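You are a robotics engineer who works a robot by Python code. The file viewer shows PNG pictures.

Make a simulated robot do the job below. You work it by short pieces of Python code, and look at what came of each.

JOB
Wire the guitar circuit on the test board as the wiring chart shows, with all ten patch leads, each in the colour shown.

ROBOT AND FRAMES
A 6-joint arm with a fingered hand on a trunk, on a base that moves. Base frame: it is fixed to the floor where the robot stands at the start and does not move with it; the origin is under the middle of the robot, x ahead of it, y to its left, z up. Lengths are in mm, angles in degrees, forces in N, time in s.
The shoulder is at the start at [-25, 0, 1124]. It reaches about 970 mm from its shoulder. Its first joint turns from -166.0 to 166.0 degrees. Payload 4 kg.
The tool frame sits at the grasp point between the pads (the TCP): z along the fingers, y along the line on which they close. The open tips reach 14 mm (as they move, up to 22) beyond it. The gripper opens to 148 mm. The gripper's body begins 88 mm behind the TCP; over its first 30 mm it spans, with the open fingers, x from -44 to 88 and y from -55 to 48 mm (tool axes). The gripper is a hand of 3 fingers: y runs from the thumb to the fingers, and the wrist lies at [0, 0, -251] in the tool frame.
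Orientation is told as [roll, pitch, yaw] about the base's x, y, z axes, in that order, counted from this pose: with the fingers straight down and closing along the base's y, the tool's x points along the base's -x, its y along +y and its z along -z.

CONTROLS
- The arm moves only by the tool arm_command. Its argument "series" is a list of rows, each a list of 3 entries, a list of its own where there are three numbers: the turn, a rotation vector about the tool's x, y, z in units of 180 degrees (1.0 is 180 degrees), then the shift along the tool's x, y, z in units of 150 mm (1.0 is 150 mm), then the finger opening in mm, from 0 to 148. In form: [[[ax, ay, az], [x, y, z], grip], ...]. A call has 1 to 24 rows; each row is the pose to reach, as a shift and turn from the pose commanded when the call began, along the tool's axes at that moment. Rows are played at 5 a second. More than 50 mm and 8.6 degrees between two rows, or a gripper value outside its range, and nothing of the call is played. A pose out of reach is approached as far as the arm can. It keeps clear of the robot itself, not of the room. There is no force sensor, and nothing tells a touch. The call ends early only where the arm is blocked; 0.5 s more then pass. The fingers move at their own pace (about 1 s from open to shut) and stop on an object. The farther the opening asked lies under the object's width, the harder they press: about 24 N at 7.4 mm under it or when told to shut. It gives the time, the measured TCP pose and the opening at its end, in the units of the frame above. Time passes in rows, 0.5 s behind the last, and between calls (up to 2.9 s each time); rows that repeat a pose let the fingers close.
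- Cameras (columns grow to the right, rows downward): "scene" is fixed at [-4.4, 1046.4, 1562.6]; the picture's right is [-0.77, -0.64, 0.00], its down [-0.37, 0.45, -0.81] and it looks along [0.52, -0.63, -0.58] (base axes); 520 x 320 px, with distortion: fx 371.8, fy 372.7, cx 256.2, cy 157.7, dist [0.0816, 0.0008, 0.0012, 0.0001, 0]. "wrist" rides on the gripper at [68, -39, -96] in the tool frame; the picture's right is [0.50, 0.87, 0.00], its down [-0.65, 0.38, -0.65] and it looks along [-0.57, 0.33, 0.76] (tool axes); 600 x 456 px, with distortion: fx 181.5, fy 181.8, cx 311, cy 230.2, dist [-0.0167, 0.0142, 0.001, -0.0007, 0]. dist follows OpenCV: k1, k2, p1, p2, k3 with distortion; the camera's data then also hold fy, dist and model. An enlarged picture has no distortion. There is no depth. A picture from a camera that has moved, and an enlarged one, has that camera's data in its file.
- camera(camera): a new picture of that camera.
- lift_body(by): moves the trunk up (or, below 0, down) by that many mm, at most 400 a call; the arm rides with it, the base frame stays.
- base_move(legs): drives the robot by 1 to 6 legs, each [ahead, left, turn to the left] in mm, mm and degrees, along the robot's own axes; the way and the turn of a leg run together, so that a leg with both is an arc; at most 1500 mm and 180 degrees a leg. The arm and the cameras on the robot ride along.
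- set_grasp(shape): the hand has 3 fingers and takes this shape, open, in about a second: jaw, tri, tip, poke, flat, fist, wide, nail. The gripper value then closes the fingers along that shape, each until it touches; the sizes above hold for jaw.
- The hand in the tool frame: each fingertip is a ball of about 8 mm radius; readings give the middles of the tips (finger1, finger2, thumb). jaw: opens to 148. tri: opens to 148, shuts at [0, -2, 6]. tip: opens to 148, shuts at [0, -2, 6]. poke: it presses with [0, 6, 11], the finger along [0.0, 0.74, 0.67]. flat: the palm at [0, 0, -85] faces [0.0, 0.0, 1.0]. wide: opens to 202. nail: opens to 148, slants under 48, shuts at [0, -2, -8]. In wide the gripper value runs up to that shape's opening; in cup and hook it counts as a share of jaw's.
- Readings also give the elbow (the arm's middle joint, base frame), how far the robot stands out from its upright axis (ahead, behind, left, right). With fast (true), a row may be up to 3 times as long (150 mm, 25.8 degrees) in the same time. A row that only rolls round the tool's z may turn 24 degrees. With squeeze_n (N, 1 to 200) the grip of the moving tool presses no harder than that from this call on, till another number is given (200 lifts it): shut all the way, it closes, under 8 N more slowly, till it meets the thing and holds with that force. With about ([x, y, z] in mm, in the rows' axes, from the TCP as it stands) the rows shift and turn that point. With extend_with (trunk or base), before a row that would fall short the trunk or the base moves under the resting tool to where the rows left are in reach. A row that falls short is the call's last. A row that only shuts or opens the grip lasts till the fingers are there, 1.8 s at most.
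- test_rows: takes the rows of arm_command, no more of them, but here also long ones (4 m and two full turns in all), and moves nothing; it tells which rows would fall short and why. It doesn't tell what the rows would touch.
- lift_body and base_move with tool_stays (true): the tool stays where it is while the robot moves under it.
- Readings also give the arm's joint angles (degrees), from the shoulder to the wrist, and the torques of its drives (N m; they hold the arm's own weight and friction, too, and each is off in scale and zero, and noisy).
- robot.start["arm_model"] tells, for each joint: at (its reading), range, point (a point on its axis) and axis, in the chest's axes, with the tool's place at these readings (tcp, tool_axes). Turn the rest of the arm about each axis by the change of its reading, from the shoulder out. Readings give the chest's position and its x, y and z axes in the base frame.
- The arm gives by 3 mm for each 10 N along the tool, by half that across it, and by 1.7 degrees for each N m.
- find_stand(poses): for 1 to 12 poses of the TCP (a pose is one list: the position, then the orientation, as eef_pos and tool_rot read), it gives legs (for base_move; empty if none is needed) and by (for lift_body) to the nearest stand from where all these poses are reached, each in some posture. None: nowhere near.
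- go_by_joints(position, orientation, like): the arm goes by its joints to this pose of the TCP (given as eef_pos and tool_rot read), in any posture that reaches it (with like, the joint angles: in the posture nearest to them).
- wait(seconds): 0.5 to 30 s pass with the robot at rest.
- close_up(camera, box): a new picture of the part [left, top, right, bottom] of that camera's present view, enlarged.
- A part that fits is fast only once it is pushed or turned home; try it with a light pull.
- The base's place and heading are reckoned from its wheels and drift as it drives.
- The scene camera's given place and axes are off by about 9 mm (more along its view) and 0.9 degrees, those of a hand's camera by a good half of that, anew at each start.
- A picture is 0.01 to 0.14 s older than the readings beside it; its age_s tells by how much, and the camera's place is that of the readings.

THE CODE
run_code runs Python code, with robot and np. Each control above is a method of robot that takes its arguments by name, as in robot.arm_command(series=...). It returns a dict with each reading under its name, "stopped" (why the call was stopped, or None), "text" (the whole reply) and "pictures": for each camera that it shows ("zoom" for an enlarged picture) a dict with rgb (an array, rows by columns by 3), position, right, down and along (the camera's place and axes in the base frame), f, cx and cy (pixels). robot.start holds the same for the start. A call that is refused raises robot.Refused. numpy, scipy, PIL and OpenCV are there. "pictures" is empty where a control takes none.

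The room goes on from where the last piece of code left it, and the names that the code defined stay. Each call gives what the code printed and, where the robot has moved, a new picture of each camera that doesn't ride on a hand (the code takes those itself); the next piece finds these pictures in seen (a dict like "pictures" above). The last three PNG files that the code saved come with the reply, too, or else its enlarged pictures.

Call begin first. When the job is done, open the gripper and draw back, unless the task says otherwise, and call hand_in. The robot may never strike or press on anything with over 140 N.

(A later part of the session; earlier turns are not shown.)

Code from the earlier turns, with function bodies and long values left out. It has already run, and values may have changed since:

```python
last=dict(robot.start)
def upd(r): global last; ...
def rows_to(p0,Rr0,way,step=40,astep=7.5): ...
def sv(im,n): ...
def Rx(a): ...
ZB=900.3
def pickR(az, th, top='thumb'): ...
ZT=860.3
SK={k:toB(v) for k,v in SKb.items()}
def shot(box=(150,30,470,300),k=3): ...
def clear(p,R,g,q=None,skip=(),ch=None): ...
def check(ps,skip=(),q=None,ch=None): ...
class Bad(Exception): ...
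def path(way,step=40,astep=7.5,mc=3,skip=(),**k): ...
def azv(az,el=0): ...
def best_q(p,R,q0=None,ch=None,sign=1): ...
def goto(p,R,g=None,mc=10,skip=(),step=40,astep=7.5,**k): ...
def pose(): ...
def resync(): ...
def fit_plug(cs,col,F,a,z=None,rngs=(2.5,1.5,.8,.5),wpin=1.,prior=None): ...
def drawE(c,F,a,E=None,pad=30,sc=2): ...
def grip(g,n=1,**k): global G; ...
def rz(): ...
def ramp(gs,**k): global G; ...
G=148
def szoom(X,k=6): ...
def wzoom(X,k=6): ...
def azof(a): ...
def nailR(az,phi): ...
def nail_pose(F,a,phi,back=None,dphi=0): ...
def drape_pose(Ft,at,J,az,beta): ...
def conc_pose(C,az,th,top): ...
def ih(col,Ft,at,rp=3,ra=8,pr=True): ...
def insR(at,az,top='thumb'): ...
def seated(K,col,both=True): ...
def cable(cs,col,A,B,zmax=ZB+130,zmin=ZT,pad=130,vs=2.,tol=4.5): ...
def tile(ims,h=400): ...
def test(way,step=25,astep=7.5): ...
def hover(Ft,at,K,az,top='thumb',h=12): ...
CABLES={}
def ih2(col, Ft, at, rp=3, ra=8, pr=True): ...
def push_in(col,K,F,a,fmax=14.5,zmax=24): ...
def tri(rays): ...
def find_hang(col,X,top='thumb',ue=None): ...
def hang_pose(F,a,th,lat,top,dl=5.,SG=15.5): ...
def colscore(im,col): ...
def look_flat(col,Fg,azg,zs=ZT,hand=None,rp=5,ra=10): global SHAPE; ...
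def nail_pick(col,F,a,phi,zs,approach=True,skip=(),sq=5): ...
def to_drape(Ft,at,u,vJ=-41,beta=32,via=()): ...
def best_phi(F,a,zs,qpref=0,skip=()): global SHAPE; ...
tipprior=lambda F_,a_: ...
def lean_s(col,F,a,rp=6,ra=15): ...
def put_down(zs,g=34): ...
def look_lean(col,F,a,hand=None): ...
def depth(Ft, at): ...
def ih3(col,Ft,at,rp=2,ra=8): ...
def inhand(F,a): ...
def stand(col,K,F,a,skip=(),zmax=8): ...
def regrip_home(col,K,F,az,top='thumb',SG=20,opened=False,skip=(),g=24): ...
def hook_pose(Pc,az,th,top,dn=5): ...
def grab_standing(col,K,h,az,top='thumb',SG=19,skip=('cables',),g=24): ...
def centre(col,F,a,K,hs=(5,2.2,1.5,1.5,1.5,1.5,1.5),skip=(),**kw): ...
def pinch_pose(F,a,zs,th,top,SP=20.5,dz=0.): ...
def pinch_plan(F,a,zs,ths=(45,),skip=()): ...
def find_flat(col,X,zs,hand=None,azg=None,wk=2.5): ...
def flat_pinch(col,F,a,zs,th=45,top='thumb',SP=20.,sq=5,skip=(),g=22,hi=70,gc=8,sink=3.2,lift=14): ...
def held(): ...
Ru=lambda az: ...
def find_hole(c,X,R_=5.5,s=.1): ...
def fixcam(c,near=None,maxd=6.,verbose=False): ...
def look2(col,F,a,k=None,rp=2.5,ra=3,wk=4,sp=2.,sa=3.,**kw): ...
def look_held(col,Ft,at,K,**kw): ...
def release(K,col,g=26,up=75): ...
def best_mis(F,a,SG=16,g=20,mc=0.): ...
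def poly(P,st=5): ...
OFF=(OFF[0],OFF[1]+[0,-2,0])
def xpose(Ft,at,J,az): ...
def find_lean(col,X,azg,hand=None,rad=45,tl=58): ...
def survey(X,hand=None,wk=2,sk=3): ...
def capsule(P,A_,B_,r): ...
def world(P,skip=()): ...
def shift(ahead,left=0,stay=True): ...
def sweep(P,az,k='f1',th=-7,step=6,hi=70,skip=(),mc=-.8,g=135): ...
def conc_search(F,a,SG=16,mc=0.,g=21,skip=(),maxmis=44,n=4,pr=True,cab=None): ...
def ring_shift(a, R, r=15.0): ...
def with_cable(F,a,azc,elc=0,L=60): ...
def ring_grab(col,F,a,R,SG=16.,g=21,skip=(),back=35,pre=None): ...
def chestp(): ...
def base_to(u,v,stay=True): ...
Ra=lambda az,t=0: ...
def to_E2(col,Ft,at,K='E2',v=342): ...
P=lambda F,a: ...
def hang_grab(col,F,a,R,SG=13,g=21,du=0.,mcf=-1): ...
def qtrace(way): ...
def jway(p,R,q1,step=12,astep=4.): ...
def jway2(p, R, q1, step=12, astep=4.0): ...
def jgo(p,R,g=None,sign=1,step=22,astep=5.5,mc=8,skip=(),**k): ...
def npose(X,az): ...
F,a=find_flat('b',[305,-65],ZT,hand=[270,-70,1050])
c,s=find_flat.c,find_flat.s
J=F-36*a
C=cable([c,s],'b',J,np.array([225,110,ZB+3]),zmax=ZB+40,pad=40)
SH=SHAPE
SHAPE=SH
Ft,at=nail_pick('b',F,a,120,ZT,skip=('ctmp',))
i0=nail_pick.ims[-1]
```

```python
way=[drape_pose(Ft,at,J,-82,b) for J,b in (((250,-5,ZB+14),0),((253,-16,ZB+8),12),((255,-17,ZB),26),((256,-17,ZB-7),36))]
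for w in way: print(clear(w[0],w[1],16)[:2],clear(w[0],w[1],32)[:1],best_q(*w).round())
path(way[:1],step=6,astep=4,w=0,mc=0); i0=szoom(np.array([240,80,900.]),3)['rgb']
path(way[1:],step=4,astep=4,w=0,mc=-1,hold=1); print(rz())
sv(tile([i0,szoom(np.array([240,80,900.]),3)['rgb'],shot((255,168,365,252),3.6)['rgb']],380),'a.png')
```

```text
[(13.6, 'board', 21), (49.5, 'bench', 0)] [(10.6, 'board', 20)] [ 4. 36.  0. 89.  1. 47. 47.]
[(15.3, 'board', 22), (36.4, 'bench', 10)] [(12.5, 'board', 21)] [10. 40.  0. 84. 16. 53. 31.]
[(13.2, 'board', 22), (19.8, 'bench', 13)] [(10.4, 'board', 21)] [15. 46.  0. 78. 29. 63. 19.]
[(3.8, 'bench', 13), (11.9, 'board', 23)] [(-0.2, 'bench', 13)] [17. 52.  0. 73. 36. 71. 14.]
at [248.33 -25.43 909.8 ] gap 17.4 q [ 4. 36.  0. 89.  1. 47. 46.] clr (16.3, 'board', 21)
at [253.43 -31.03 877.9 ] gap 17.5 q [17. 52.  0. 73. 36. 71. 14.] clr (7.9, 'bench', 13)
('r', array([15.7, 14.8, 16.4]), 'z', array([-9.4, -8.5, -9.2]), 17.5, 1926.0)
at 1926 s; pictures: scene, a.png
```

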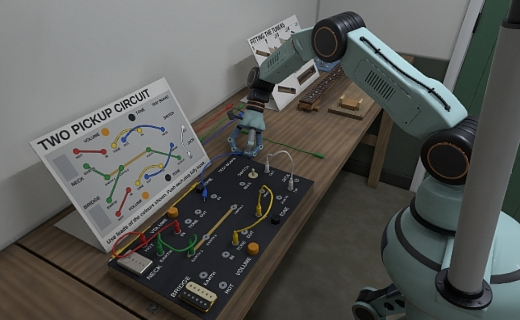

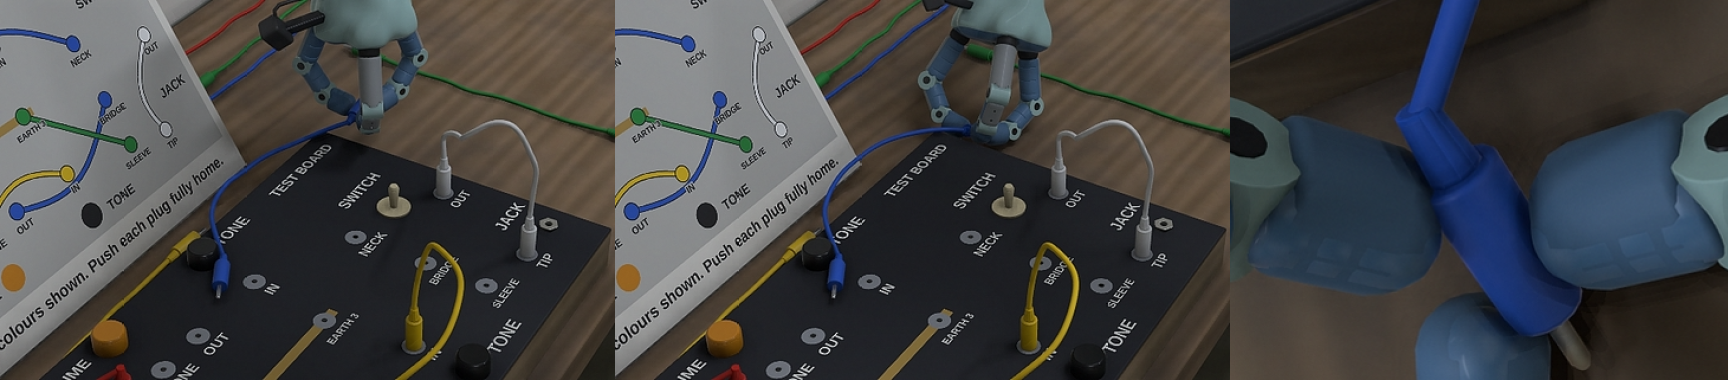

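```python
ramp(list(np.linspace(16,31,10)),squeeze_n=5); p,R=pose()
path([(p-R[:,2]*30+[0,0,5],R),(p-R[:,2]*60+[0,0,40],R)],step=8,w=0,mc=-1,verbose=False)
sv(tile([szoom(np.array([250,60,900.]),3.5)['rgb'],wzoom(np.array([255,-20,885.]),2.5)['rgb']],420),'a.png')
```

```text
at 1931 s; pictures: scene, a.png
```

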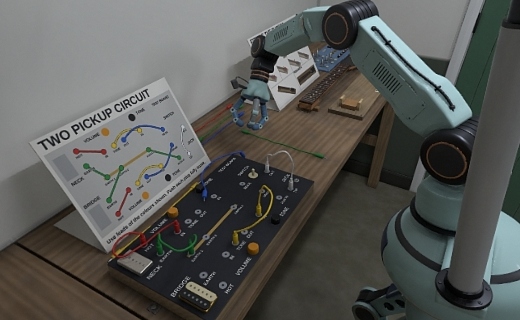

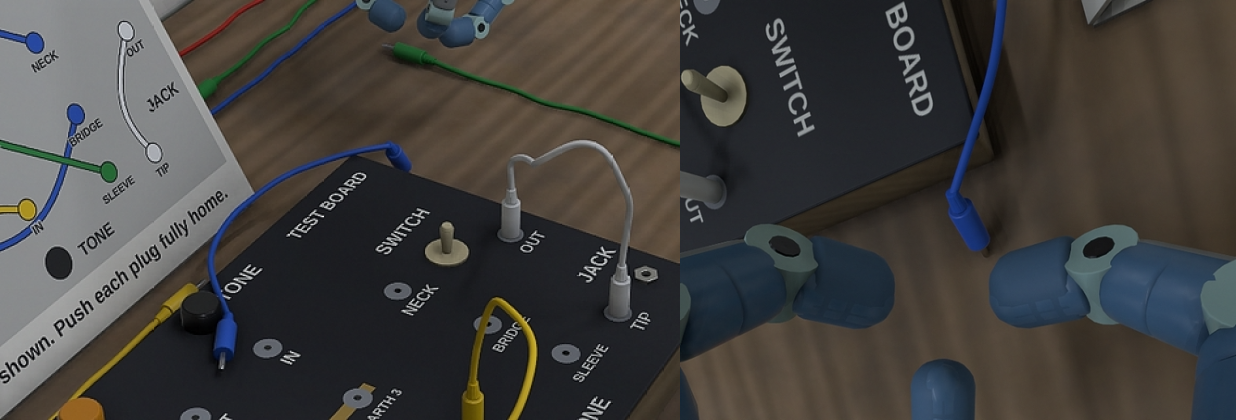

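```python
p,R=pose(); path([(p+[0,0,70],R)],verbose=False,w=0)
F,a=find_lean('b',[253,-30,883],-80)
with_cable(F,a,62,8,40); Rs=conc_search(F,a,mc=.8)
```

```text
blob [259. -29. 888.] [3.0, 3.0]
  F [256.8 -37.5 874.4] az -96 tilt 38 joint [259. -16. 903.] tip z 3.5 (107, 64)
   0 mis 28 clr 2.0 z [-0.34 -0.23 -0.91] thumb az -88 [ -2.  54.   0.  60. -14.  80. -84.] [[242, -18, 891], [272, -20, 880], [258, -46, 892]]
   1 mis 28 clr 2.0 z [-0.34 -0.23 -0.91] thumb az 148 [ -2.  54.   0.  60. -14.  80.  36.] [[272, -20, 880], [258, -46, 892], [242, -18, 891]]
   2 mis 28 clr 2.0 z [-0.34 -0.23 -0.91] thumb az 30 [ -2.  54.   0.  60. -14.  80. 156.] [[258, -46, 892], [242, -18, 891], [272, -20, 880]]
   3 mis 28 clr 1.8 z [-0.2  -0.18 -0.96] thumb az -89 [ -1.  46.   0.  73. -12.  65. -84.] [[242, -19, 889], [273, -20, 883], [258, -47, 891]]
   4 mis 28 clr 1.8 z [-0.2  -0.18 -0.96] thumb az 149 [ -1.  46.   0.  73. -12.  65.  36.] [[273, -20, 883], [258, -47, 891], [242, -19, 889]]
   5 mis 28 clr 1.8 z [-0.2  -0.18 -0.96] thumb az 30 [ -1.  46.   0.  73. -12.  65. 156.] [[258, -47, 891], [242, -19, 889], [273, -20, 883]]
at 1938 s; pictures: scene, a.png
```

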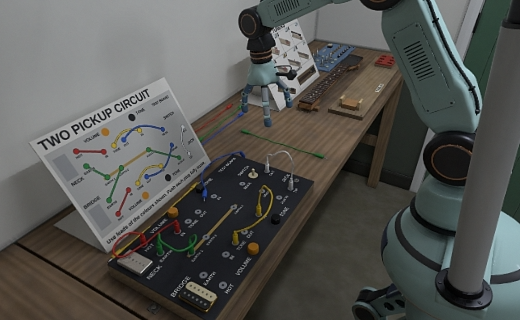

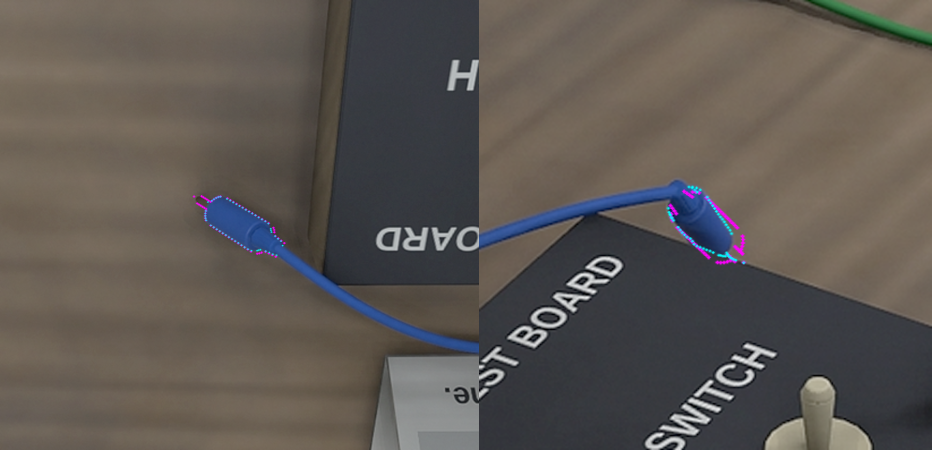

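```python
OFF=(OFF[0],OFF[1]+np.array([1.7,-2.5,0])); resync()
CABLES.pop('tmp')
F,a=find_lean('b',F-13*a,-96)
with_cable(F,a,58,3,40); Rs=conc_search(F,a,mc=.8)
```

```text
blob [262. -32. 886.] [2.5, 2.5]
  F [259.9 -40.8 872.2] az -95 tilt 37 joint [262. -19. 901.] tip z 1.1 (111, 64)
   0 mis 16 clr 1.8 z [-0.29 -0.46 -0.84] thumb az -75 [ -7.  54.   0.  63. -27.  79. -83.] [[244, -24, 887], [273, -22, 875], [265, -47, 892]]
   1 mis 16 clr 1.8 z [-0.29 -0.46 -0.84] thumb az 158 [ -7.  54.   0.  63. -27.  79.  37.] [[273, -22, 875], [265, -47, 892], [244, -24, 887]]
   2 mis 16 clr 1.8 z [-0.29 -0.46 -0.84] thumb az 37 [ -7.  54.   0.  63. -27.  79. 157.] [[265, -47, 892], [244, -24, 887], [273, -22, 875]]
   3 mis 16 clr 1.7 z [-0.23 -0.41 -0.89] thumb az -77 [ -6.  50.   0.  69. -25.  71. -83.] [[243, -25, 886], [274, -21, 877], [265, -48, 892]]
   4 mis 16 clr 1.7 z [-0.23 -0.41 -0.89] thumb az 159 [ -6.  50.   0.  69. -25.  71.  37.] [[274, -21, 877], [265, -48, 892], [243, -25, 886]]
   5 mis 16 clr 1.7 z [-0.23 -0.41 -0.89] thumb az 38 [ -6.  50.   0.  69. -25.  71. 157.] [[265, -48, 892], [243, -25, 886], [274, -21, 877]]
at 1938 s; pictures: scene, a.png
```

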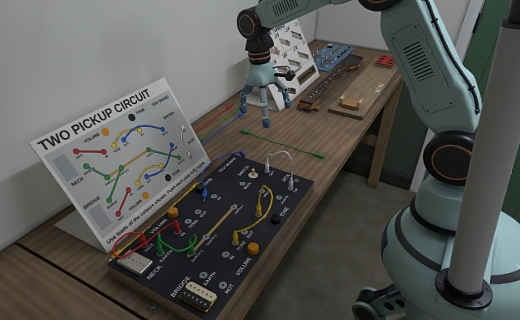

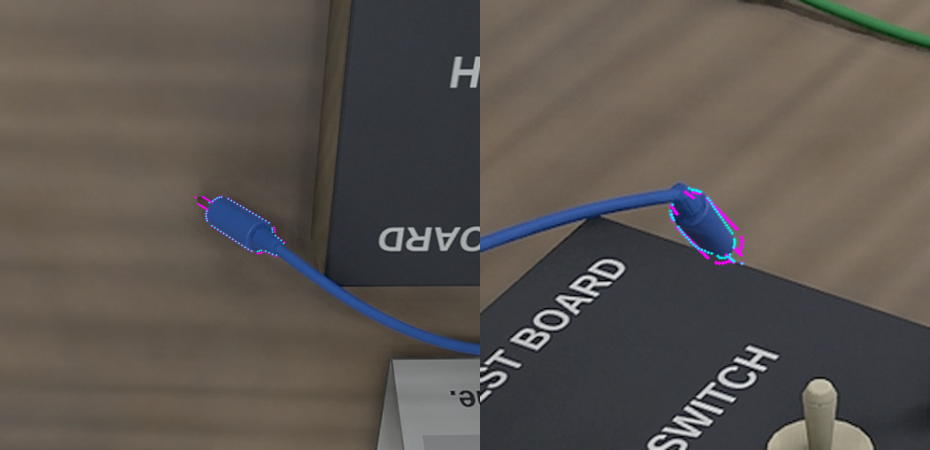

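```python
for top in ('f1','f2'):
    print(top,[(az,)+[x for x in clear(*conc_pose(SK['SWB']+[0,0,24],az,-12,top),24) if x[1]!='board'][0][:2] for az in (0,10,20,30,45)])
Ft,at=ring_grab('b',F,a,Rs[5],SG=16.5)
```

```text
f1 [(0, -6.2, 'cW'), (10, -7.2, 'cW'), (20, -2.5, 'cW'), (30, 3.8, 'cW'), (45, 12.8, 'cW')]
f2 [(0, -6.2, 'cW'), (10, -7.2, 'cW'), (20, -2.5, 'cW'), (30, 3.8, 'cW'), (45, 5.4, 'cW')]
  refit [-0.8  3.2 -1.6] [ 0.07  0.06 -0.05] (49, 44)
  contact 0.7
   [ 2.8 -1.3 21.4] [ 0.21 -0.02  0.98] ang 12.1 s [-16.4 -21.3 -16.7] d [12.8 11.1 12.8] (30, 26) gap 18.2
   in [6.7, 4.8, 6.7] r [11.6 11.8 13.7] z [3.3 2.6 4.6] 18.2 1953.2
at 1953 s; pictures: scene, a.png
```

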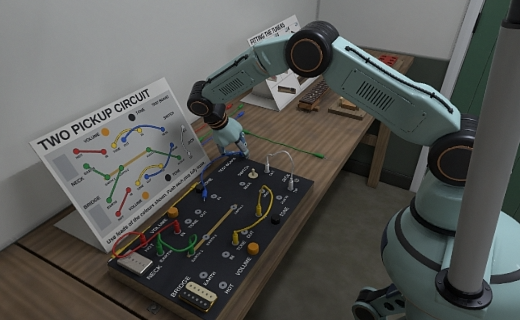

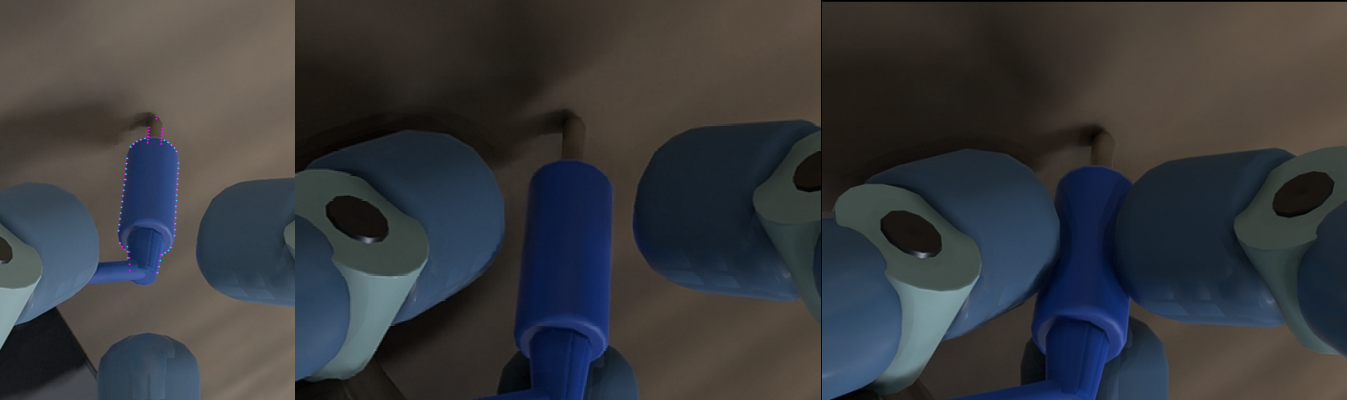

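```python
p,R=pose(); path([(p-R[:,2]*12+[0,-3,6],R),(p+[8,-5,45],R)],step=6,w=0,mc=-4,verbose=False)
grip(6,3,squeeze_n=12); Ft,at=ih2('b',Ft,at,ra=6); print(depth(Ft,at),*rz()); i0=drawE(ih.c,Ft,at,fit_plug.E[0],pad=200)
R1=insR(at,-70,'f1')
way=[(np.array([275,-30,1000.]),R1),(np.array([272,-30,1120.]),R1),(np.array([262,-50,1205.]),R1)]
qtrace(way); print(test(way))
sv(tile([i0,szoom(np.array([240,80,900.]),3)['rgb']],400),'a.png')
```

```text
[ 1.3 -1.  22.1] [ 0.11 -0.02  0.99] ang 6.5 s [-17.2 -19.4 -16.7] d [12.3 11.6 13. ] (25, 22) gap 14.5
[7.2, 4.7, 6.4] r [11.4 11.8 13.6] z [4.  4.  5.1] 14.5 1955.9
  n 24 min q5 70.0 maxstep [1. 2. 0. 3. 4. 2. 4.] err 0.2 end [  7.  32.   0.  46.   3. 101. 122.]
every row is in reach
fingertips at the last pose, as now bent (base frame): [[681.0, 287.0, 1200.0], [664.0, 297.0, 1202.0], [681.0, 309.0, 1199.0]]
at 1956 s; pictures: scene, a.png
```

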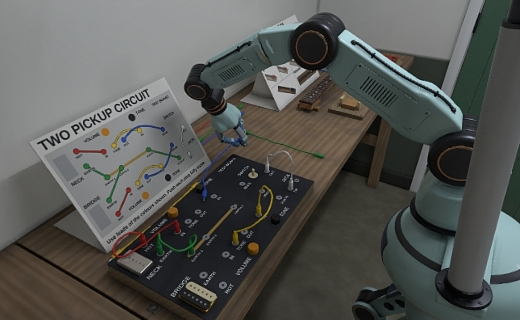

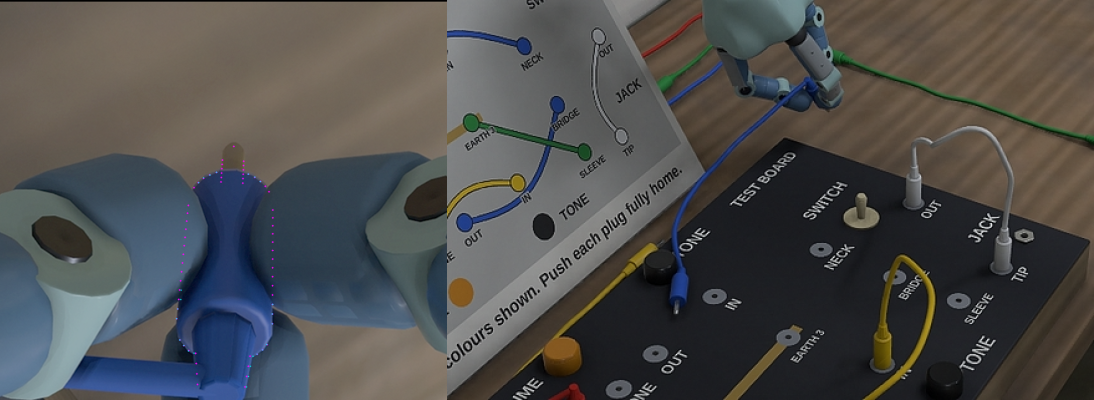

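```python
path(way[:2],step=14,astep=5,w=0); i0=szoom(np.array([250,40,980.]),2.2)['rgb']
path(way[2:],step=10,astep=5,w=0); print(rz()); upd(robot.wait(seconds=1))
sv(tile([i0,szoom(np.array([250,0,1040.]),2)['rgb']],420),'a.png')
```

```text
at [ 272.  -30. 1120.] gap 14.4 q [  5.  32.   0.  60.   3.  87. 124.] clr (35.1, 'board', 20)
at [ 262.  -50. 1205.] gap 14.5 q [  7.  32.   0.  46.   3. 101. 122.] clr (150.2, 'wall', 35)
('r', array([11.4, 11.8, 13.6]), 'z', array([4. , 4. , 5.1]), 14.5, 1962.0)
at 1963 s; pictures: scene, a.png
```

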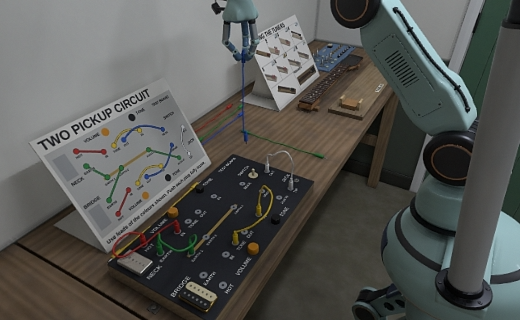

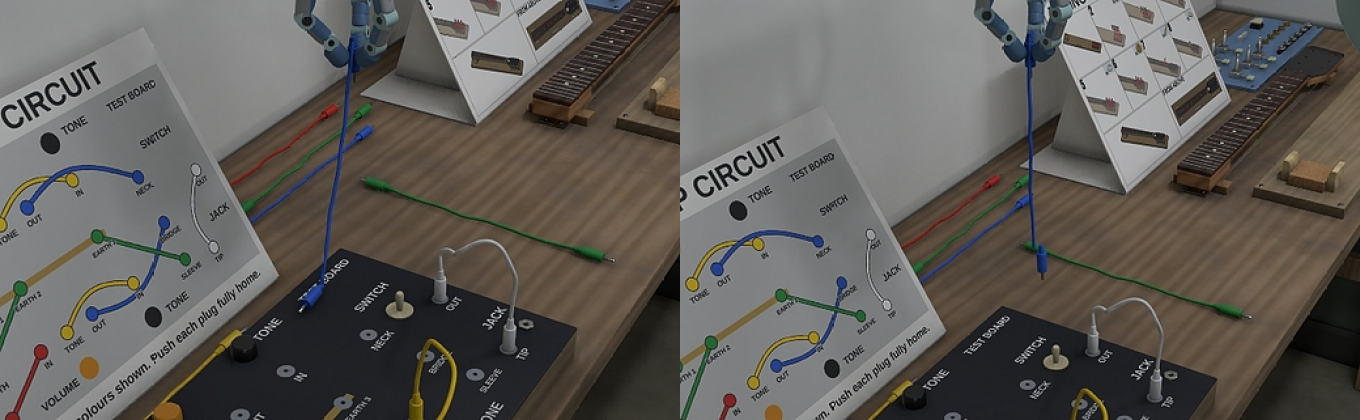

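```python
path([(np.array([130,-60,1190.]),insR(at,-40,'f1'))],step=14,astep=5,w=0)
base_to(-490,110); print(rz())
way=[(np.array([-70,-60,1150.]),insR(at,0,'f1')),(np.array([-70,135,1060.]),insR(at,20,'f1'))]
qtrace(way); path(way,step=14,astep=5,w=0.4); Ft,at=ih2('b',Ft,at,rp=2,ra=4); print(depth(Ft,at),*rz())
for az in (10,20,30,45):
    ph,Rh=hover(Ft,at,'SWB',az,'f1',h=12); print(az,best_q(ph,Rh).round(),clear(ph,Rh,8)[:2],clear(ph-[0,0,25],Rh,24)[:3])
sv(tile([drawE(ih.c,Ft,at,fit_plug.E[0],pad=200),szoom(np.array([0,135,930.]),2)['rgb']],420),'a.png')
```

```text
at [ 130.  -60. 1190.] gap 13.0 q [ 9.  7.  0. 87. -0. 84. 90.] clr (171.3, 'wall', 35)
  base None [-32.5, 328.9, 8.9] chest [-488.  109. 1130.] tcp [ 133.  -63. 1190.]
('r', array([10.9, 11.8, 13.6]), 'z', array([4.3, 4. , 5.1]), 13.0, 1972.6)
  n 31 min q5 57.0 maxstep [2. 4. 0. 8. 0. 4. 3.] err 0.0 end [ -9.   3.   0. 116.  -8.  57.  52.]
at [ -70.65  135.55 1060.09] gap 10.8 q [-10.   3.   0. 116.  -7.  58.  53.] clr (109.9, 'cY2', 5)
   [ 1.2 -0.2 23. ] [0.09 0.02 1.  ] ang 5.5 s [-17.5 -19.9 -17.2] d [10.9 11.6 11.8] (26, 17) gap 10.8
[7.0, 4.8, 5.2] r [10.2 11.8 12.3] z [4.7 4.  6.1] 10.8 1980.8
10 [-3. 36.  0. 82. -4. 59. 54.] [(-6.9, 'cW', 16), (33.0, 'board', 0)] [(-11.0, 'cW', 18), (7.3, 'board', 0), (33.3, 'cY2', 26)]
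20 [-3. 36.  0. 83. -5. 59. 45.] [(-8.3, 'cW', 16), (33.0, 'board', 0)] [(-5.8, 'cW', 18), (7.3, 'board', 0), (36.9, 'cY2', 26)]
30 [-4. 35.  0. 83. -5. 58. 36.] [(-3.1, 'cW', 16), (33.0, 'board', 0)] [(-0.4, 'cW', 17), (7.3, 'board', 0), (41.9, 'cY2', 27)]
45 [-4. 35.  0. 85. -7. 56. 22.] [(7.0, 'cW', 16), (33.0, 'board', 0)] [(7.3, 'board', 0), (8.2, 'cW', 17), (24.5, 'cY2', 34)]
at 1983 s; pictures: scene, a.png
```

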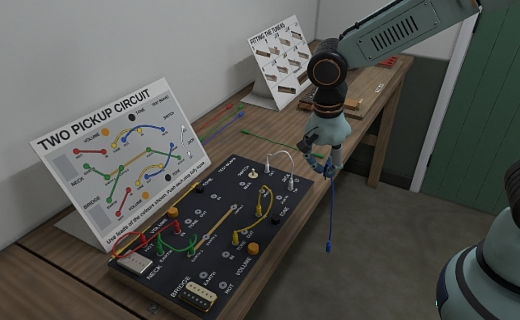

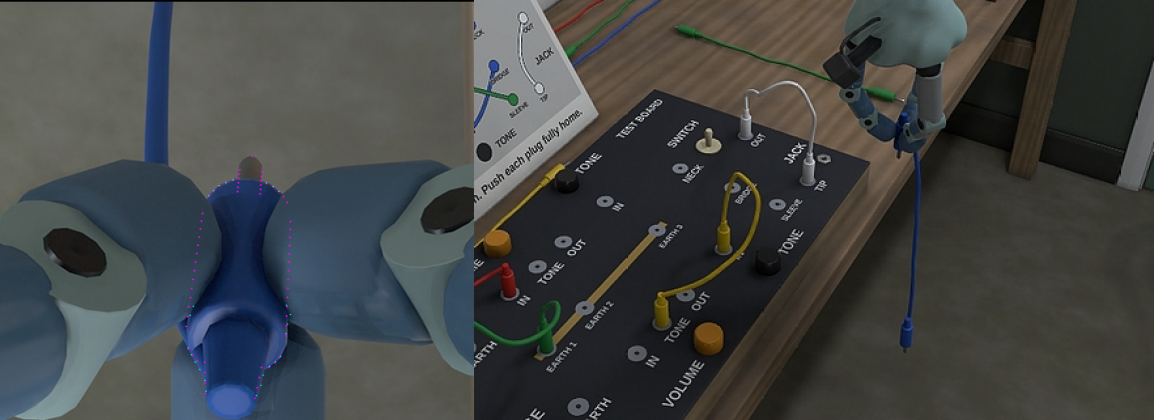

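```python
ph,Rh=hover(Ft,at,'SWB',42,'f1',h=12)
way=[(np.array([-60,140,1020.]),insR(at,30,'f1')),(np.array([20,142,1000.]),insR(at,36,'f1')),(np.array([90,132,978.]),Rh),(ph+[0,3,8],Rh),(ph,Rh)]
print(check(rows_to(*pose(),[(w[0],w[1],G) for w in way],14,5)))
path(way,step=12,astep=5,hold=2,w=.6,skip=('cables',))
F,a=look_held('b',Ft,at,'SWB')
sv(tile([szoom(np.array([30,135,880.]),2.6)['rgb'],drawE(look2.c,F,a,look2.E[0],pad=70),drawE(look2.s,F,a,look2.E[1],pad=40)],400),'a.png')
```

```text
(np.float64(0.195658227181835), (2.0, 'cW', 16), np.float64(3.694921919221912), array([-4.13, 34.65,  0.  , 84.45, -6.41, 56.16, 24.58]))
at [108.75 112.67 949.05] gap 10.8 q [-4. 35.  0. 84. -7. 56. 25.] clr (33.1, 'board', 0)
  tip [ 0.6 -1.9 13.2] axis [-0.02 -0.03 -1.  ] (73, 41) [31, 42] fix [ 0.4 -0.4]
at 1991 s; pictures: scene, a.png
```

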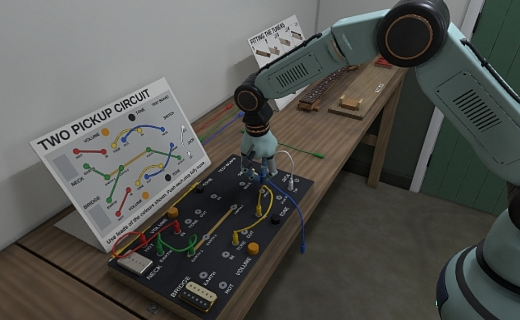

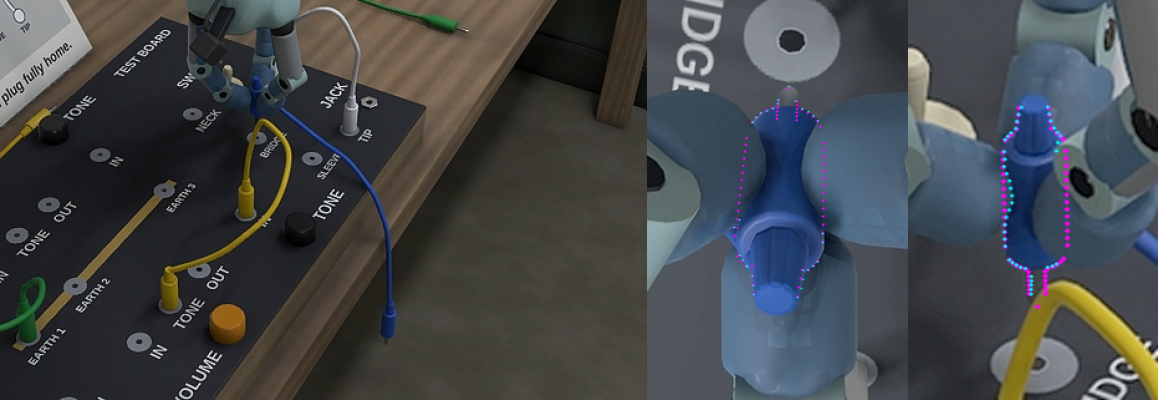

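```python
F,a=stand('b','SWB',F,a,skip=('cables',),zmax=8); print(rz())
sv(szoom(SK['SWB']+[-20,0,15],6)['rgb'],'b.png')
```

```text
tip [ 0.  -0.2  4. ] axis [-0.    0.02 -1.  ] (62, 45) [27, 35] fix [-0.2 -1.2]
  tip [-0.  -0.2  2. ] axis [-0.    0.02 -1.  ] (64, 45) [28, 36] fix [0.3 0.7]
  push  0:0.0 3:-0.9 5:2.1 8:3.0 10:4.9
  tip [ 0.2 -0.7 -9. ] axis [ 0.01 -0.03 -1.  ] (56, 28) [25, 31] fix [0.6 0.2]
('r', array([10.6,  9.1, 11.2]), 'z', array([5. , 3.8, 5. ]), 10.8, 1998.6)
at 1999 s; pictures: scene, a.png, b.png
```

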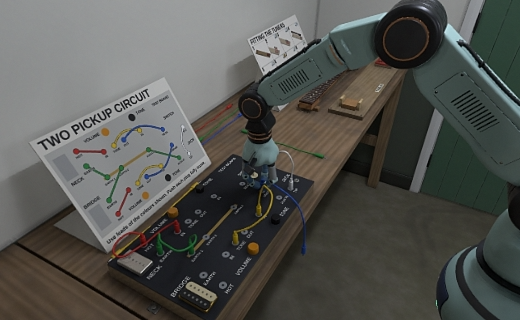

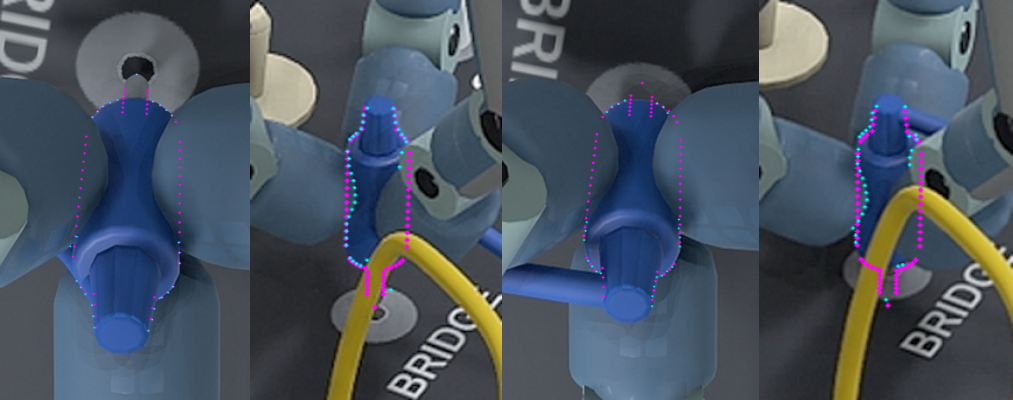

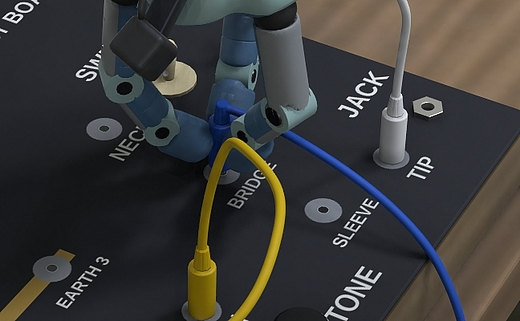

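```python
grip(4,3,squeeze_n=15); print(rz())
z,f=push_in('b','SWB',F,a,fmax=12.5,zmax=21); h=seated('SWB','b',both=False); i0=seated.im
if h<1.2: h=release('SWB','b',g=24,up=100)
sv(tile([i0,seated.im,szoom(np.array([30,135,880.]),2.6)['rgb']],400),'a.png')
```

```text
('r', array([10.7,  9.1, 11.2]), 'z', array([4. , 3.8, 5. ]), 10.7, 1999.9)
  push  12:3.2 13:3.7 15:6.2 16:7.0 18:4.4 19:5.6 21:10.1 22:11.6
  seated SWB [-0.6  -0.04 -0.06] [-0.01 -0.   -1.  ] (31, 19)
  seated SWB [-0.02 -0.02 -0.33] [ 0.  0. -1.] (89, 83)
at 2011 s; pictures: scene, a.png
```

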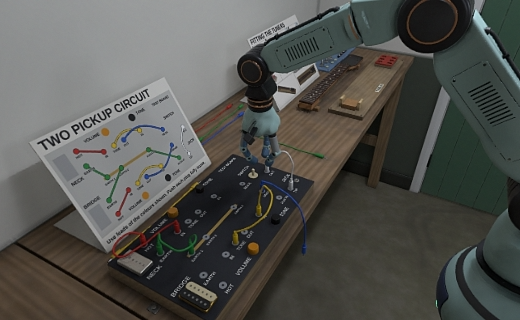

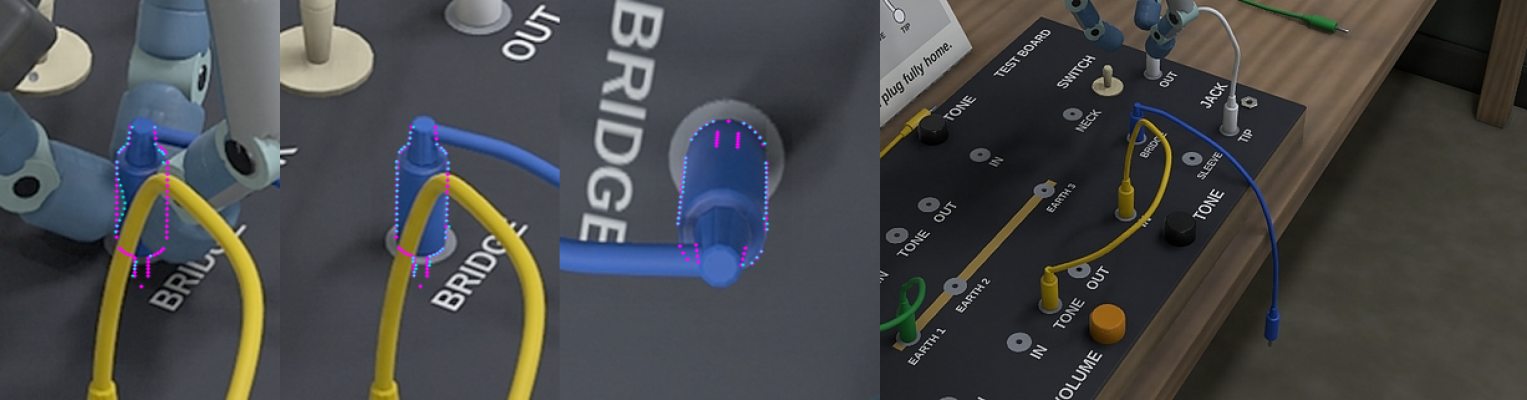

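```python
p,R=pose(); path([(p+[0,10,40],R)],w=0,verbose=False,skip=('cables',))
goto(np.array([-50,150,1075.]),pickR(180,-8,'thumb'),30,verbose=False,mc=3)
base_to(-560,100)
F,a=find_hang('b',[-32,150,750],top='thumb')
for th in (-15,-20,-25,-30):
  for lat in (0,-12,-20,12,20):
        R=Rx(lat)@pickR(180,th,'thumb'); p=F-a*13.5+ring_shift(a,R)-R[:,2]*6; q=best_q(p,R); q2=best_q(p-R[:,2]*75+[-8,0,10],R)
        print(th,lat,None if q is None else q.round(),q2 is not None,clear(p,R,21,q)[:1],clear(p-R[:,2]*45,R,21,q)[:1],round(np.degrees(np.arccos(R[:,2]@a))))
```

```text
base None [-103.9, 310.8, 8.7] chest [-560.  101. 1129.] tcp [ -50.  150. 1075.]
  scene ray [-32. 116. 744.] 5.2
  tri [-31.1 115.9 744.1] [0.9, 0.9]
  F [-32.71 118.91 740.75] az -72 tilt 1 (101, 94) [45, 56]
-15 0 [  -4.   43.    0.  116. -143.    2.  146.] True [(-2.6, 'bench', 7)] [(1.8, 'bench', 6)] 15
-15 -12 [-10.  44.   0. 114. -89.  15.  95.] True [(-4.5, 'bench', 17)] [(1.7, 'bench', 6)] 19
-15 -20 [-14.  46.   0. 112. -84.  24.  92.] True [(-4.8, 'bench', 17)] [(1.4, 'bench', 6)] 24
-15 12 [  3.  44.   0. 115.  96.  13. -97.] True [(-4.6, 'bench', 7)] [(1.6, 'bench', 6)] 19
-15 20 [  7.  46.   0. 114.  91.  22. -94.] True [(-4.9, 'bench', 7)] [(1.3, 'bench', 6)] 25
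-20 0 None False [(2.5, 'bench', 7)] [(10.0, 'bench', 4)] 20
-20 -12 [ -11.   44.    0.  118. -118.   18.  124.] True [(1.4, 'bench', 17)] [(9.8, 'bench', 14)] 23
-20 -20 [ -15.   46.    0.  116. -104.   26.  111.] True [(-0.8, 'bench', 16)] [(9.5, 'bench', 13)] 27
-20 12 [   3.   44.    0.  119.  128.   17. -129.] True [(1.4, 'bench', 7)] [(9.8, 'bench', 4)] 23
-20 20 [   7.   46.    0.  118.  112.   24. -114.] True [(-0.8, 'bench', 6)] [(9.4, 'bench', 3)] 28
-25 0 None False [(8.4, 'bench', 7)] [(16.7, 'bench', 4)] 25
-25 -12 [ -11.   45.    0.  121. -136.   24.  142.] True [(4.8, 'bench', 16)] [(15.8, 'bench', 13)] 27
-25 -20 [ -15.   47.    0.  120. -120.   30.  127.] True [(2.0, 'bench', 16)] [(15.3, 'bench', 13)] 31
-25 12 [   3.   45.    0.  122.  145.   23. -146.] True [(4.8, 'bench', 6)] [(15.7, 'bench', 3)] 28
-25 20 [   7.   46.    0.  121.  128.   29. -130.] True [(1.9, 'bench', 6)] [(15.2, 'bench', 3)] 32
-30 0 None False [(9.2, 'bench', 0)] [(22.9, 'bench', 3)] 30
-30 -12 [ -11.   46.    0.  124. -147.   31.  152.] True [(8.3, 'bench', 16)] [(21.7, 'bench', 13)] 32
-30 -20 [ -15.   48.    0.  123. -131.   35.  139.] True [(5.9, 'bench', 16)] [(21.1, 'bench', 13)] 35
-30 12 [   3.   46.    0.  125.  155.   31. -155.] True [(8.3, 'bench', 6)] [(21.6, 'bench', 3)] 32
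-30 20 [   7.   47.    0.  124.  139.   35. -141.] True [(5.8, 'bench', 6)] [(21.0, 'bench', 3)] 36
at 2017 s; pictures: scene, a.png
```

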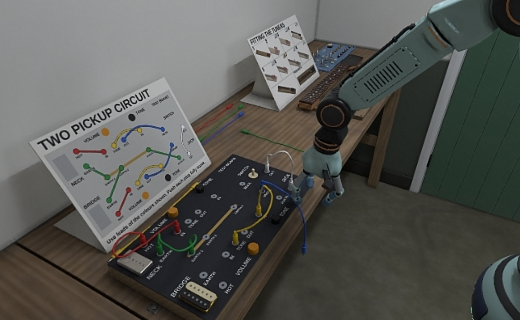

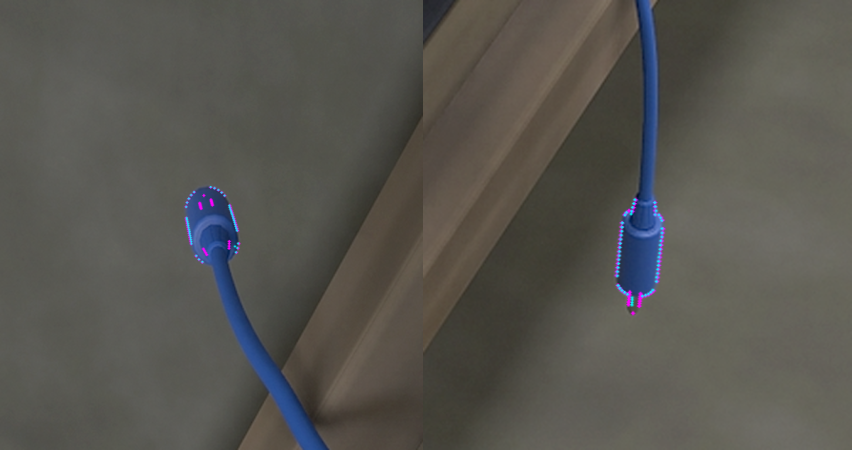

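```python
Ft,at=hang_grab('b',F,a,Rx(-12)@pickR(180,-23,'thumb'),SG=14,g=21,du=-.5,mcf=0)
```

```text
look [ 0.4 -0.6 -2.9] [-0.01  0.01 -1.  ] (92, 64)
  look [ 0.4 -0.2 -2.7] [-0.06  0.06 -1.  ] (65, 52)
  clr [(4.5, 'bench', 17), (15.1, 'board', 15)]
  contact -1.5 [1.7 0.1 1.5]
   [ 4.1 -5.6 17.3] [ 0.24 -0.42  0.88] s [-13.  -20.4  -5.8] d [17.8 18.3 16.5] (63, 43)
at 2023 s; pictures: scene, a.png
```

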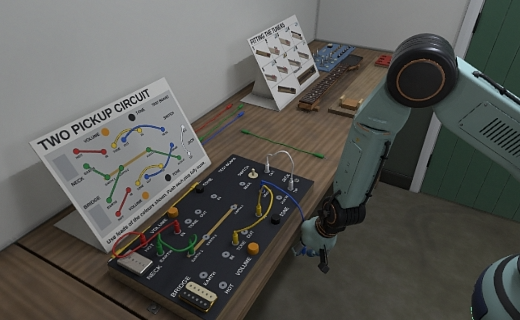

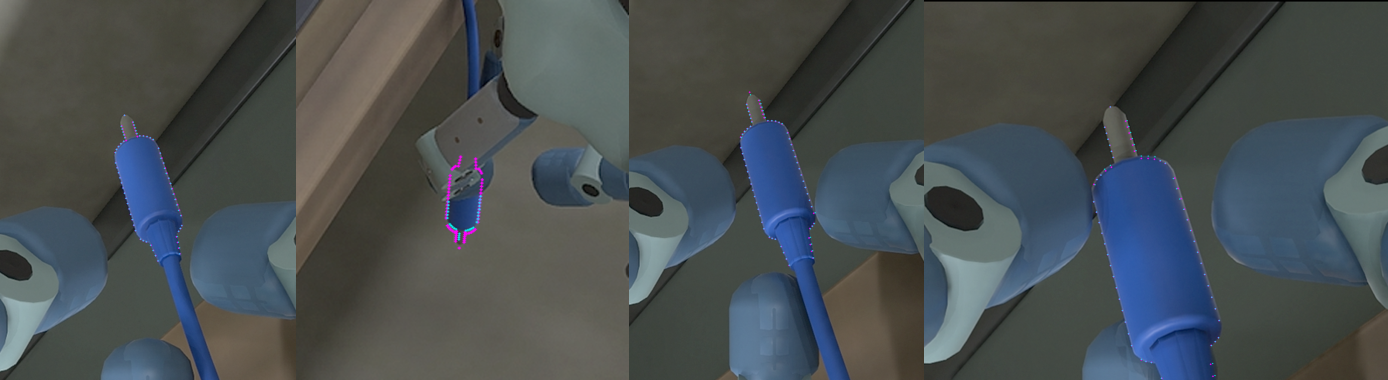

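```python
def hang_close(col,Ft,at,g=21,sq=11,out=((-10,0,14),(-24,0,55))):
    ramp(list(np.linspace(g,8,12))+[8]*2,squeeze_n=5); Ft,at=ih2(col,Ft,at,ra=8); print('   in',depth(Ft,at),*rz()); ims=[drawE(ih.c,Ft,at,fit_plug.E[0],pad=200)]
    if last['finger_gap']<9.5: sv(ims[0],'a.png'); raise Bad('missed')
    p,R=pose(); path([(p+o,R) for o in out],step=10,w=0,mc=-1,verbose=False)
    grip(6,3,squeeze_n=sq); Ft,at=ih2(col,Ft,at,ra=6); print('   in',depth(Ft,at),*rz()); ims.append(drawE(ih.c,Ft,at,fit_plug.E[0],pad=200))
    sv(tile(ims+[szoom(pose()[0]+[40,0,70],2.5)['rgb']],400),'a.png'); return Ft,at
Ft,at=hang_close('b',Ft,at)
for az in (135,150,165,180):
    ph,Rh=hover(Ft,at,'BVO',az,'thumb',h=12); q=best_q(ph,Rh); print(az,None if q is None else q.round(),clear(ph,Rh,8)[:2],clear(ph-[0,0,25],Rh,22)[:3])
```

```text
[ 3.3 -3.  16.7] [ 0.29 -0.25  0.92] ang 22.5 s [-11.4 -18.9  -8.9] d [13.2 11.2 12.8] (49, 33) gap 14.2
   in [6.0, 6.6, 5.8] r [13.1 13.1 13.1] z [4.9 3.4 5.4] 14.2 2026.1
   [ 2.7 -2.8 16.6] [ 0.2  -0.21  0.96] ang 16.9 s [-10.7 -16.   -9.1] d [12.7  9.3 12.5] (43, 34) gap 14.0
   in [5.1, 5.9, 5.9] r [12.8  9.7 13.1] z [5.5 3.8 5.4] 14.0 2028.8
135 [-24.  47.   0.  65. -20.  69.  76.] [(-4.8, 'cY2', 24), (14.1, 'pBVT', 23)] [(-0.7, 'board', 20), (3.4, 'cY2', 25), (6.4, 'vB', 24)]
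150 [-24.  43.   0.  71. -23.  62.  64.] [(-8.9, 'cY2', 25), (20.3, 'pBVT', 2)] [(-0.7, 'board', 20), (0.4, 'cY2', 27), (5.1, 'vB', 24)]
165 [-24.  40.   0.  77. -24.  55.  52.] [(-10.2, 'cY2', 26), (14.4, 'pBVT', 3)] [(-2.2, 'cY2', 28), (-0.7, 'board', 20), (8.9, 'vB', 24)]
180 [-24.  38.   0.  82. -25.  48.  38.] [(-6.9, 'cY2', 27), (9.0, 'pBVT', 3)] [(-8.5, 'cY2', 28), (-0.7, 'board', 20), (0.4, 'pBVT', 3)]
at 2029 s; pictures: scene, a.png
```

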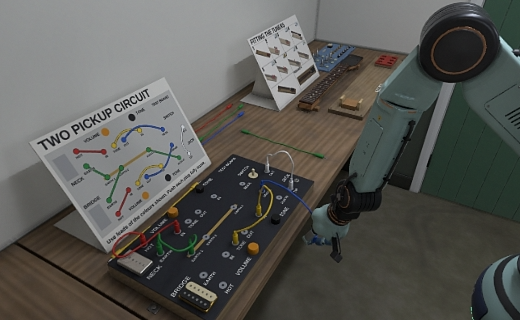

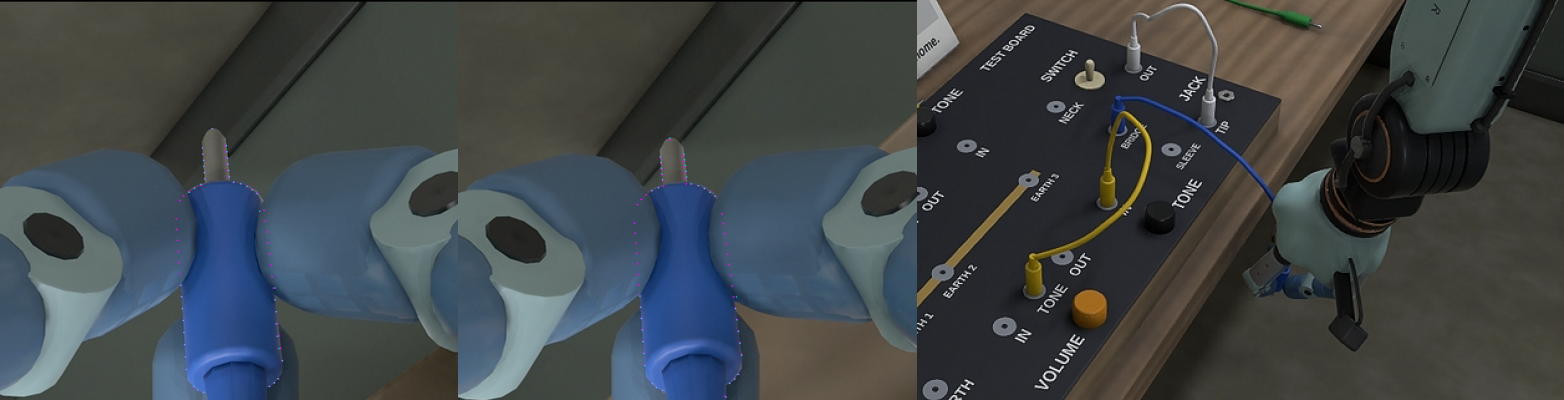

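```python
print('upright',[(az,)+[x for x in clear(*conc_pose(SK['BVO']+[0,0,20],az,0,'thumb'),22) if x[1]!='board'][0][:2] for az in range(60,200,10)])
print('hover',[(az,)+[x for x in clear(hover(Ft,at,'BVO',az,'thumb',h=-7)[0],hover(Ft,at,'BVO',az,'thumb',h=-7)[1],10) if x[1]!='board'][0][:2] for az in range(60,200,10)])
for az in (90,105,120):
    ph,Rh=hover(Ft,at,'BVO',az,'thumb',h=12); q=best_q(ph,Rh); print(az,None if q is None else q.round(),Rh[:,2].round(2),[round(azof(Rh@azv(f))) for f in (30,150,270)])
sv(ih.c['rgb'],'a.png')
```

```text
upright [(60, -0.4, 'cY2'), (70, 1.5, 'pBVT'), (80, -3.5, 'pBVT'), (90, -6.0, 'pBVT'), (100, -5.0, 'cY2'), (110, -8.2, 'cY2'), (120, -8.6, 'cY2'), (130, -10.3, 'cY2'), (140, -9.0, 'cY2'), (150, -12.0, 'cY2'), (160, -6.4, 'cY2'), (170, -3.1, 'cY2'), (180, -0.4, 'cY2'), (190, 1.5, 'pBVT')]
hover [(60, 7.9, 'pBVT'), (70, 2.9, 'pBVT'), (80, -1.9, 'pBVT'), (90, -8.4, 'pBVT'), (100, -10.5, 'pBVT'), (110, -7.6, 'cY2'), (120, -6.6, 'cY2'), (130, -5.8, 'cY2'), (140, -3.5, 'cY2'), (150, -1.6, 'cY2'), (160, -5.1, 'cY2'), (170, -6.4, 'cY2'), (180, -7.8, 'cY2'), (190, -11.2, 'cY2')]
90 [-20.  55.   0.  47. -10.  86. 111.] [-0.2  -0.21 -0.96] [-31, -151, 91]
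105 [-22.  53.   0.  52. -14.  81.  99.] [-0.14 -0.25 -0.96] [-16, -136, 106]
120 [-23.  50.   0.  59. -17.  75.  88.] [-0.07 -0.28 -0.96] [-1, -121, 121]
at 2029 s; pictures: a.png
```

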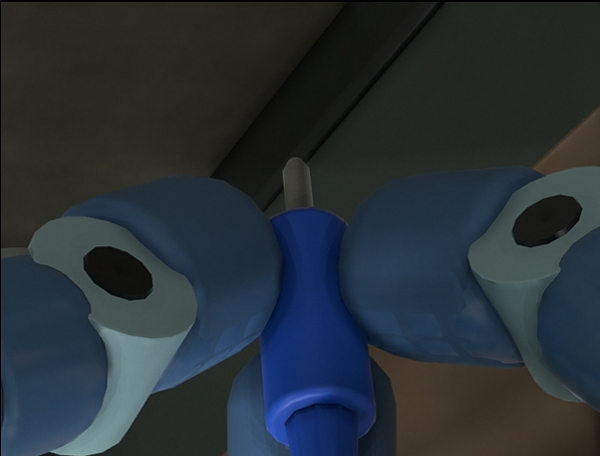

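```python
ph,Rh=hover(Ft,at,'BVO',160,'thumb',h=12)
way=[(np.array([-60,122,880.]),Rx(-22)@pickR(180,-20,'thumb')),(np.array([-50,140,970.]),Rx(-20)@pickR(175,-8,'thumb')),(np.array([10,160,1050.]),insR(at,165)),(np.array([100,225,1050.]),Rh),(np.array([112,258,1000.]),Rh),(ph+[30,-3,6],Rh),(ph,Rh)]
qtrace(way); print(check(rows_to(*pose(),[(w[0],w[1],G) for w in way[:-1]],14,5)))
path(way[:4],step=12,astep=4,w=0,mc=0); print(rz()); i0=szoom(np.array([80,200,970.]),2.6)['rgb']
Ft,at=ih2('b',Ft,at,rp=2,ra=5)
sv(tile([i0,drawE(ih.c,Ft,at,fit_plug.E[0],pad=200)],420),'a.png')
```

```text
n 41 min q5 20.0 maxstep [1. 3. 0. 5. 9. 3. 9.] err 0.2 end [-24.  41.   0.  75. -24.  58.  56.]
(np.float64(0.19900372285784243), (13.8, 'cY2', 26), np.float64(10.664084928504138), array([-22.97,  45.21,   0.  ,  66.5 , -22.66,  61.82,  52.37]))
at [ 100.  225. 1050.] gap 13.6 q [-20.  37.   0.  65. -21.  70.  46.] clr (22.4, 'bench', 3)
('r', array([11.7, 10.9, 13.1]), 'z', array([4. , 3.9, 5.4]), 13.6, 2036.5)
   [ 2.2 -2.8 16.8] [ 0.18 -0.18  0.97] ang 14.8 s [-12.5 -16.1  -9.7] d [12.1 10.7 12.2] (34, 28) gap 13.6
at 2036 s; pictures: scene, a.png
```

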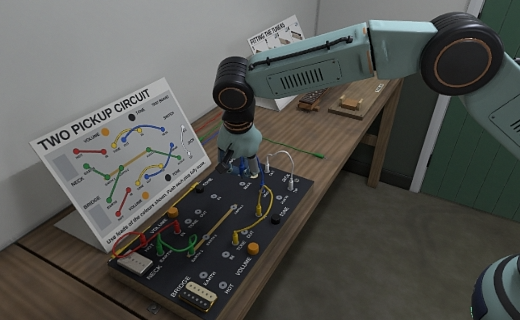

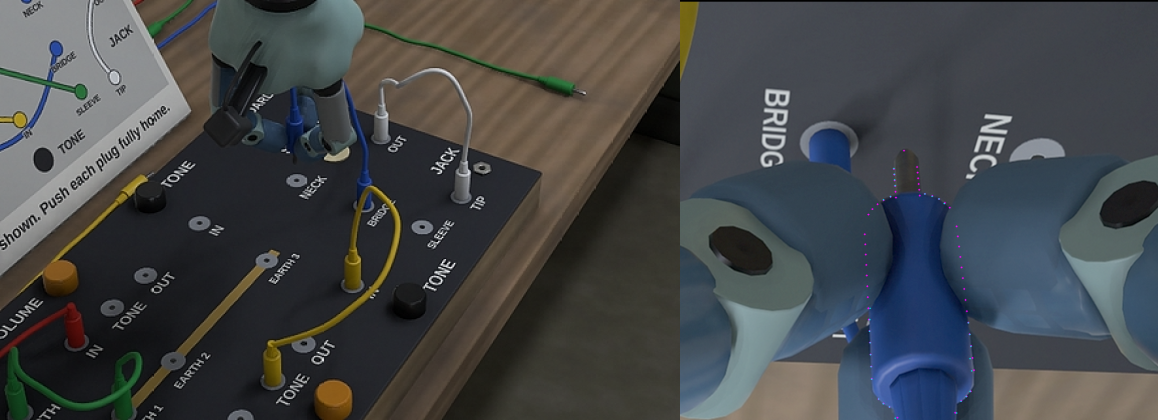

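```python
ph,Rh=hover(Ft,at,'BVO',160,'thumb',h=12)
path([(np.array([112,258,1000.]),Rh),(ph+[30,-3,6],Rh),(ph,Rh)],step=10,astep=4,hold=2,w=.6,skip=('cables',))
F,a=look_held('b',Ft,at,'BVO')
sv(tile([szoom(np.array([80,220,950.]),3)['rgb'],drawE(look2.c,F,a,look2.E[0],pad=70),drawE(look2.s,F,a,look2.E[1],pad=40)],400),'a.png')
```

```text
at [ 70.39 267.66 943.05] gap 13.6 q [-23.  42.   0.  75. -21.  58.  54.] clr (17.3, 'pBVT', 2)
  tip [ 2.2 -2.5 12.4] axis [ 0.02 -0.05 -1.  ] (90, 71) [44, 46] fix [-0.3 -0.3]
at 2040 s; pictures: scene, a.png
```

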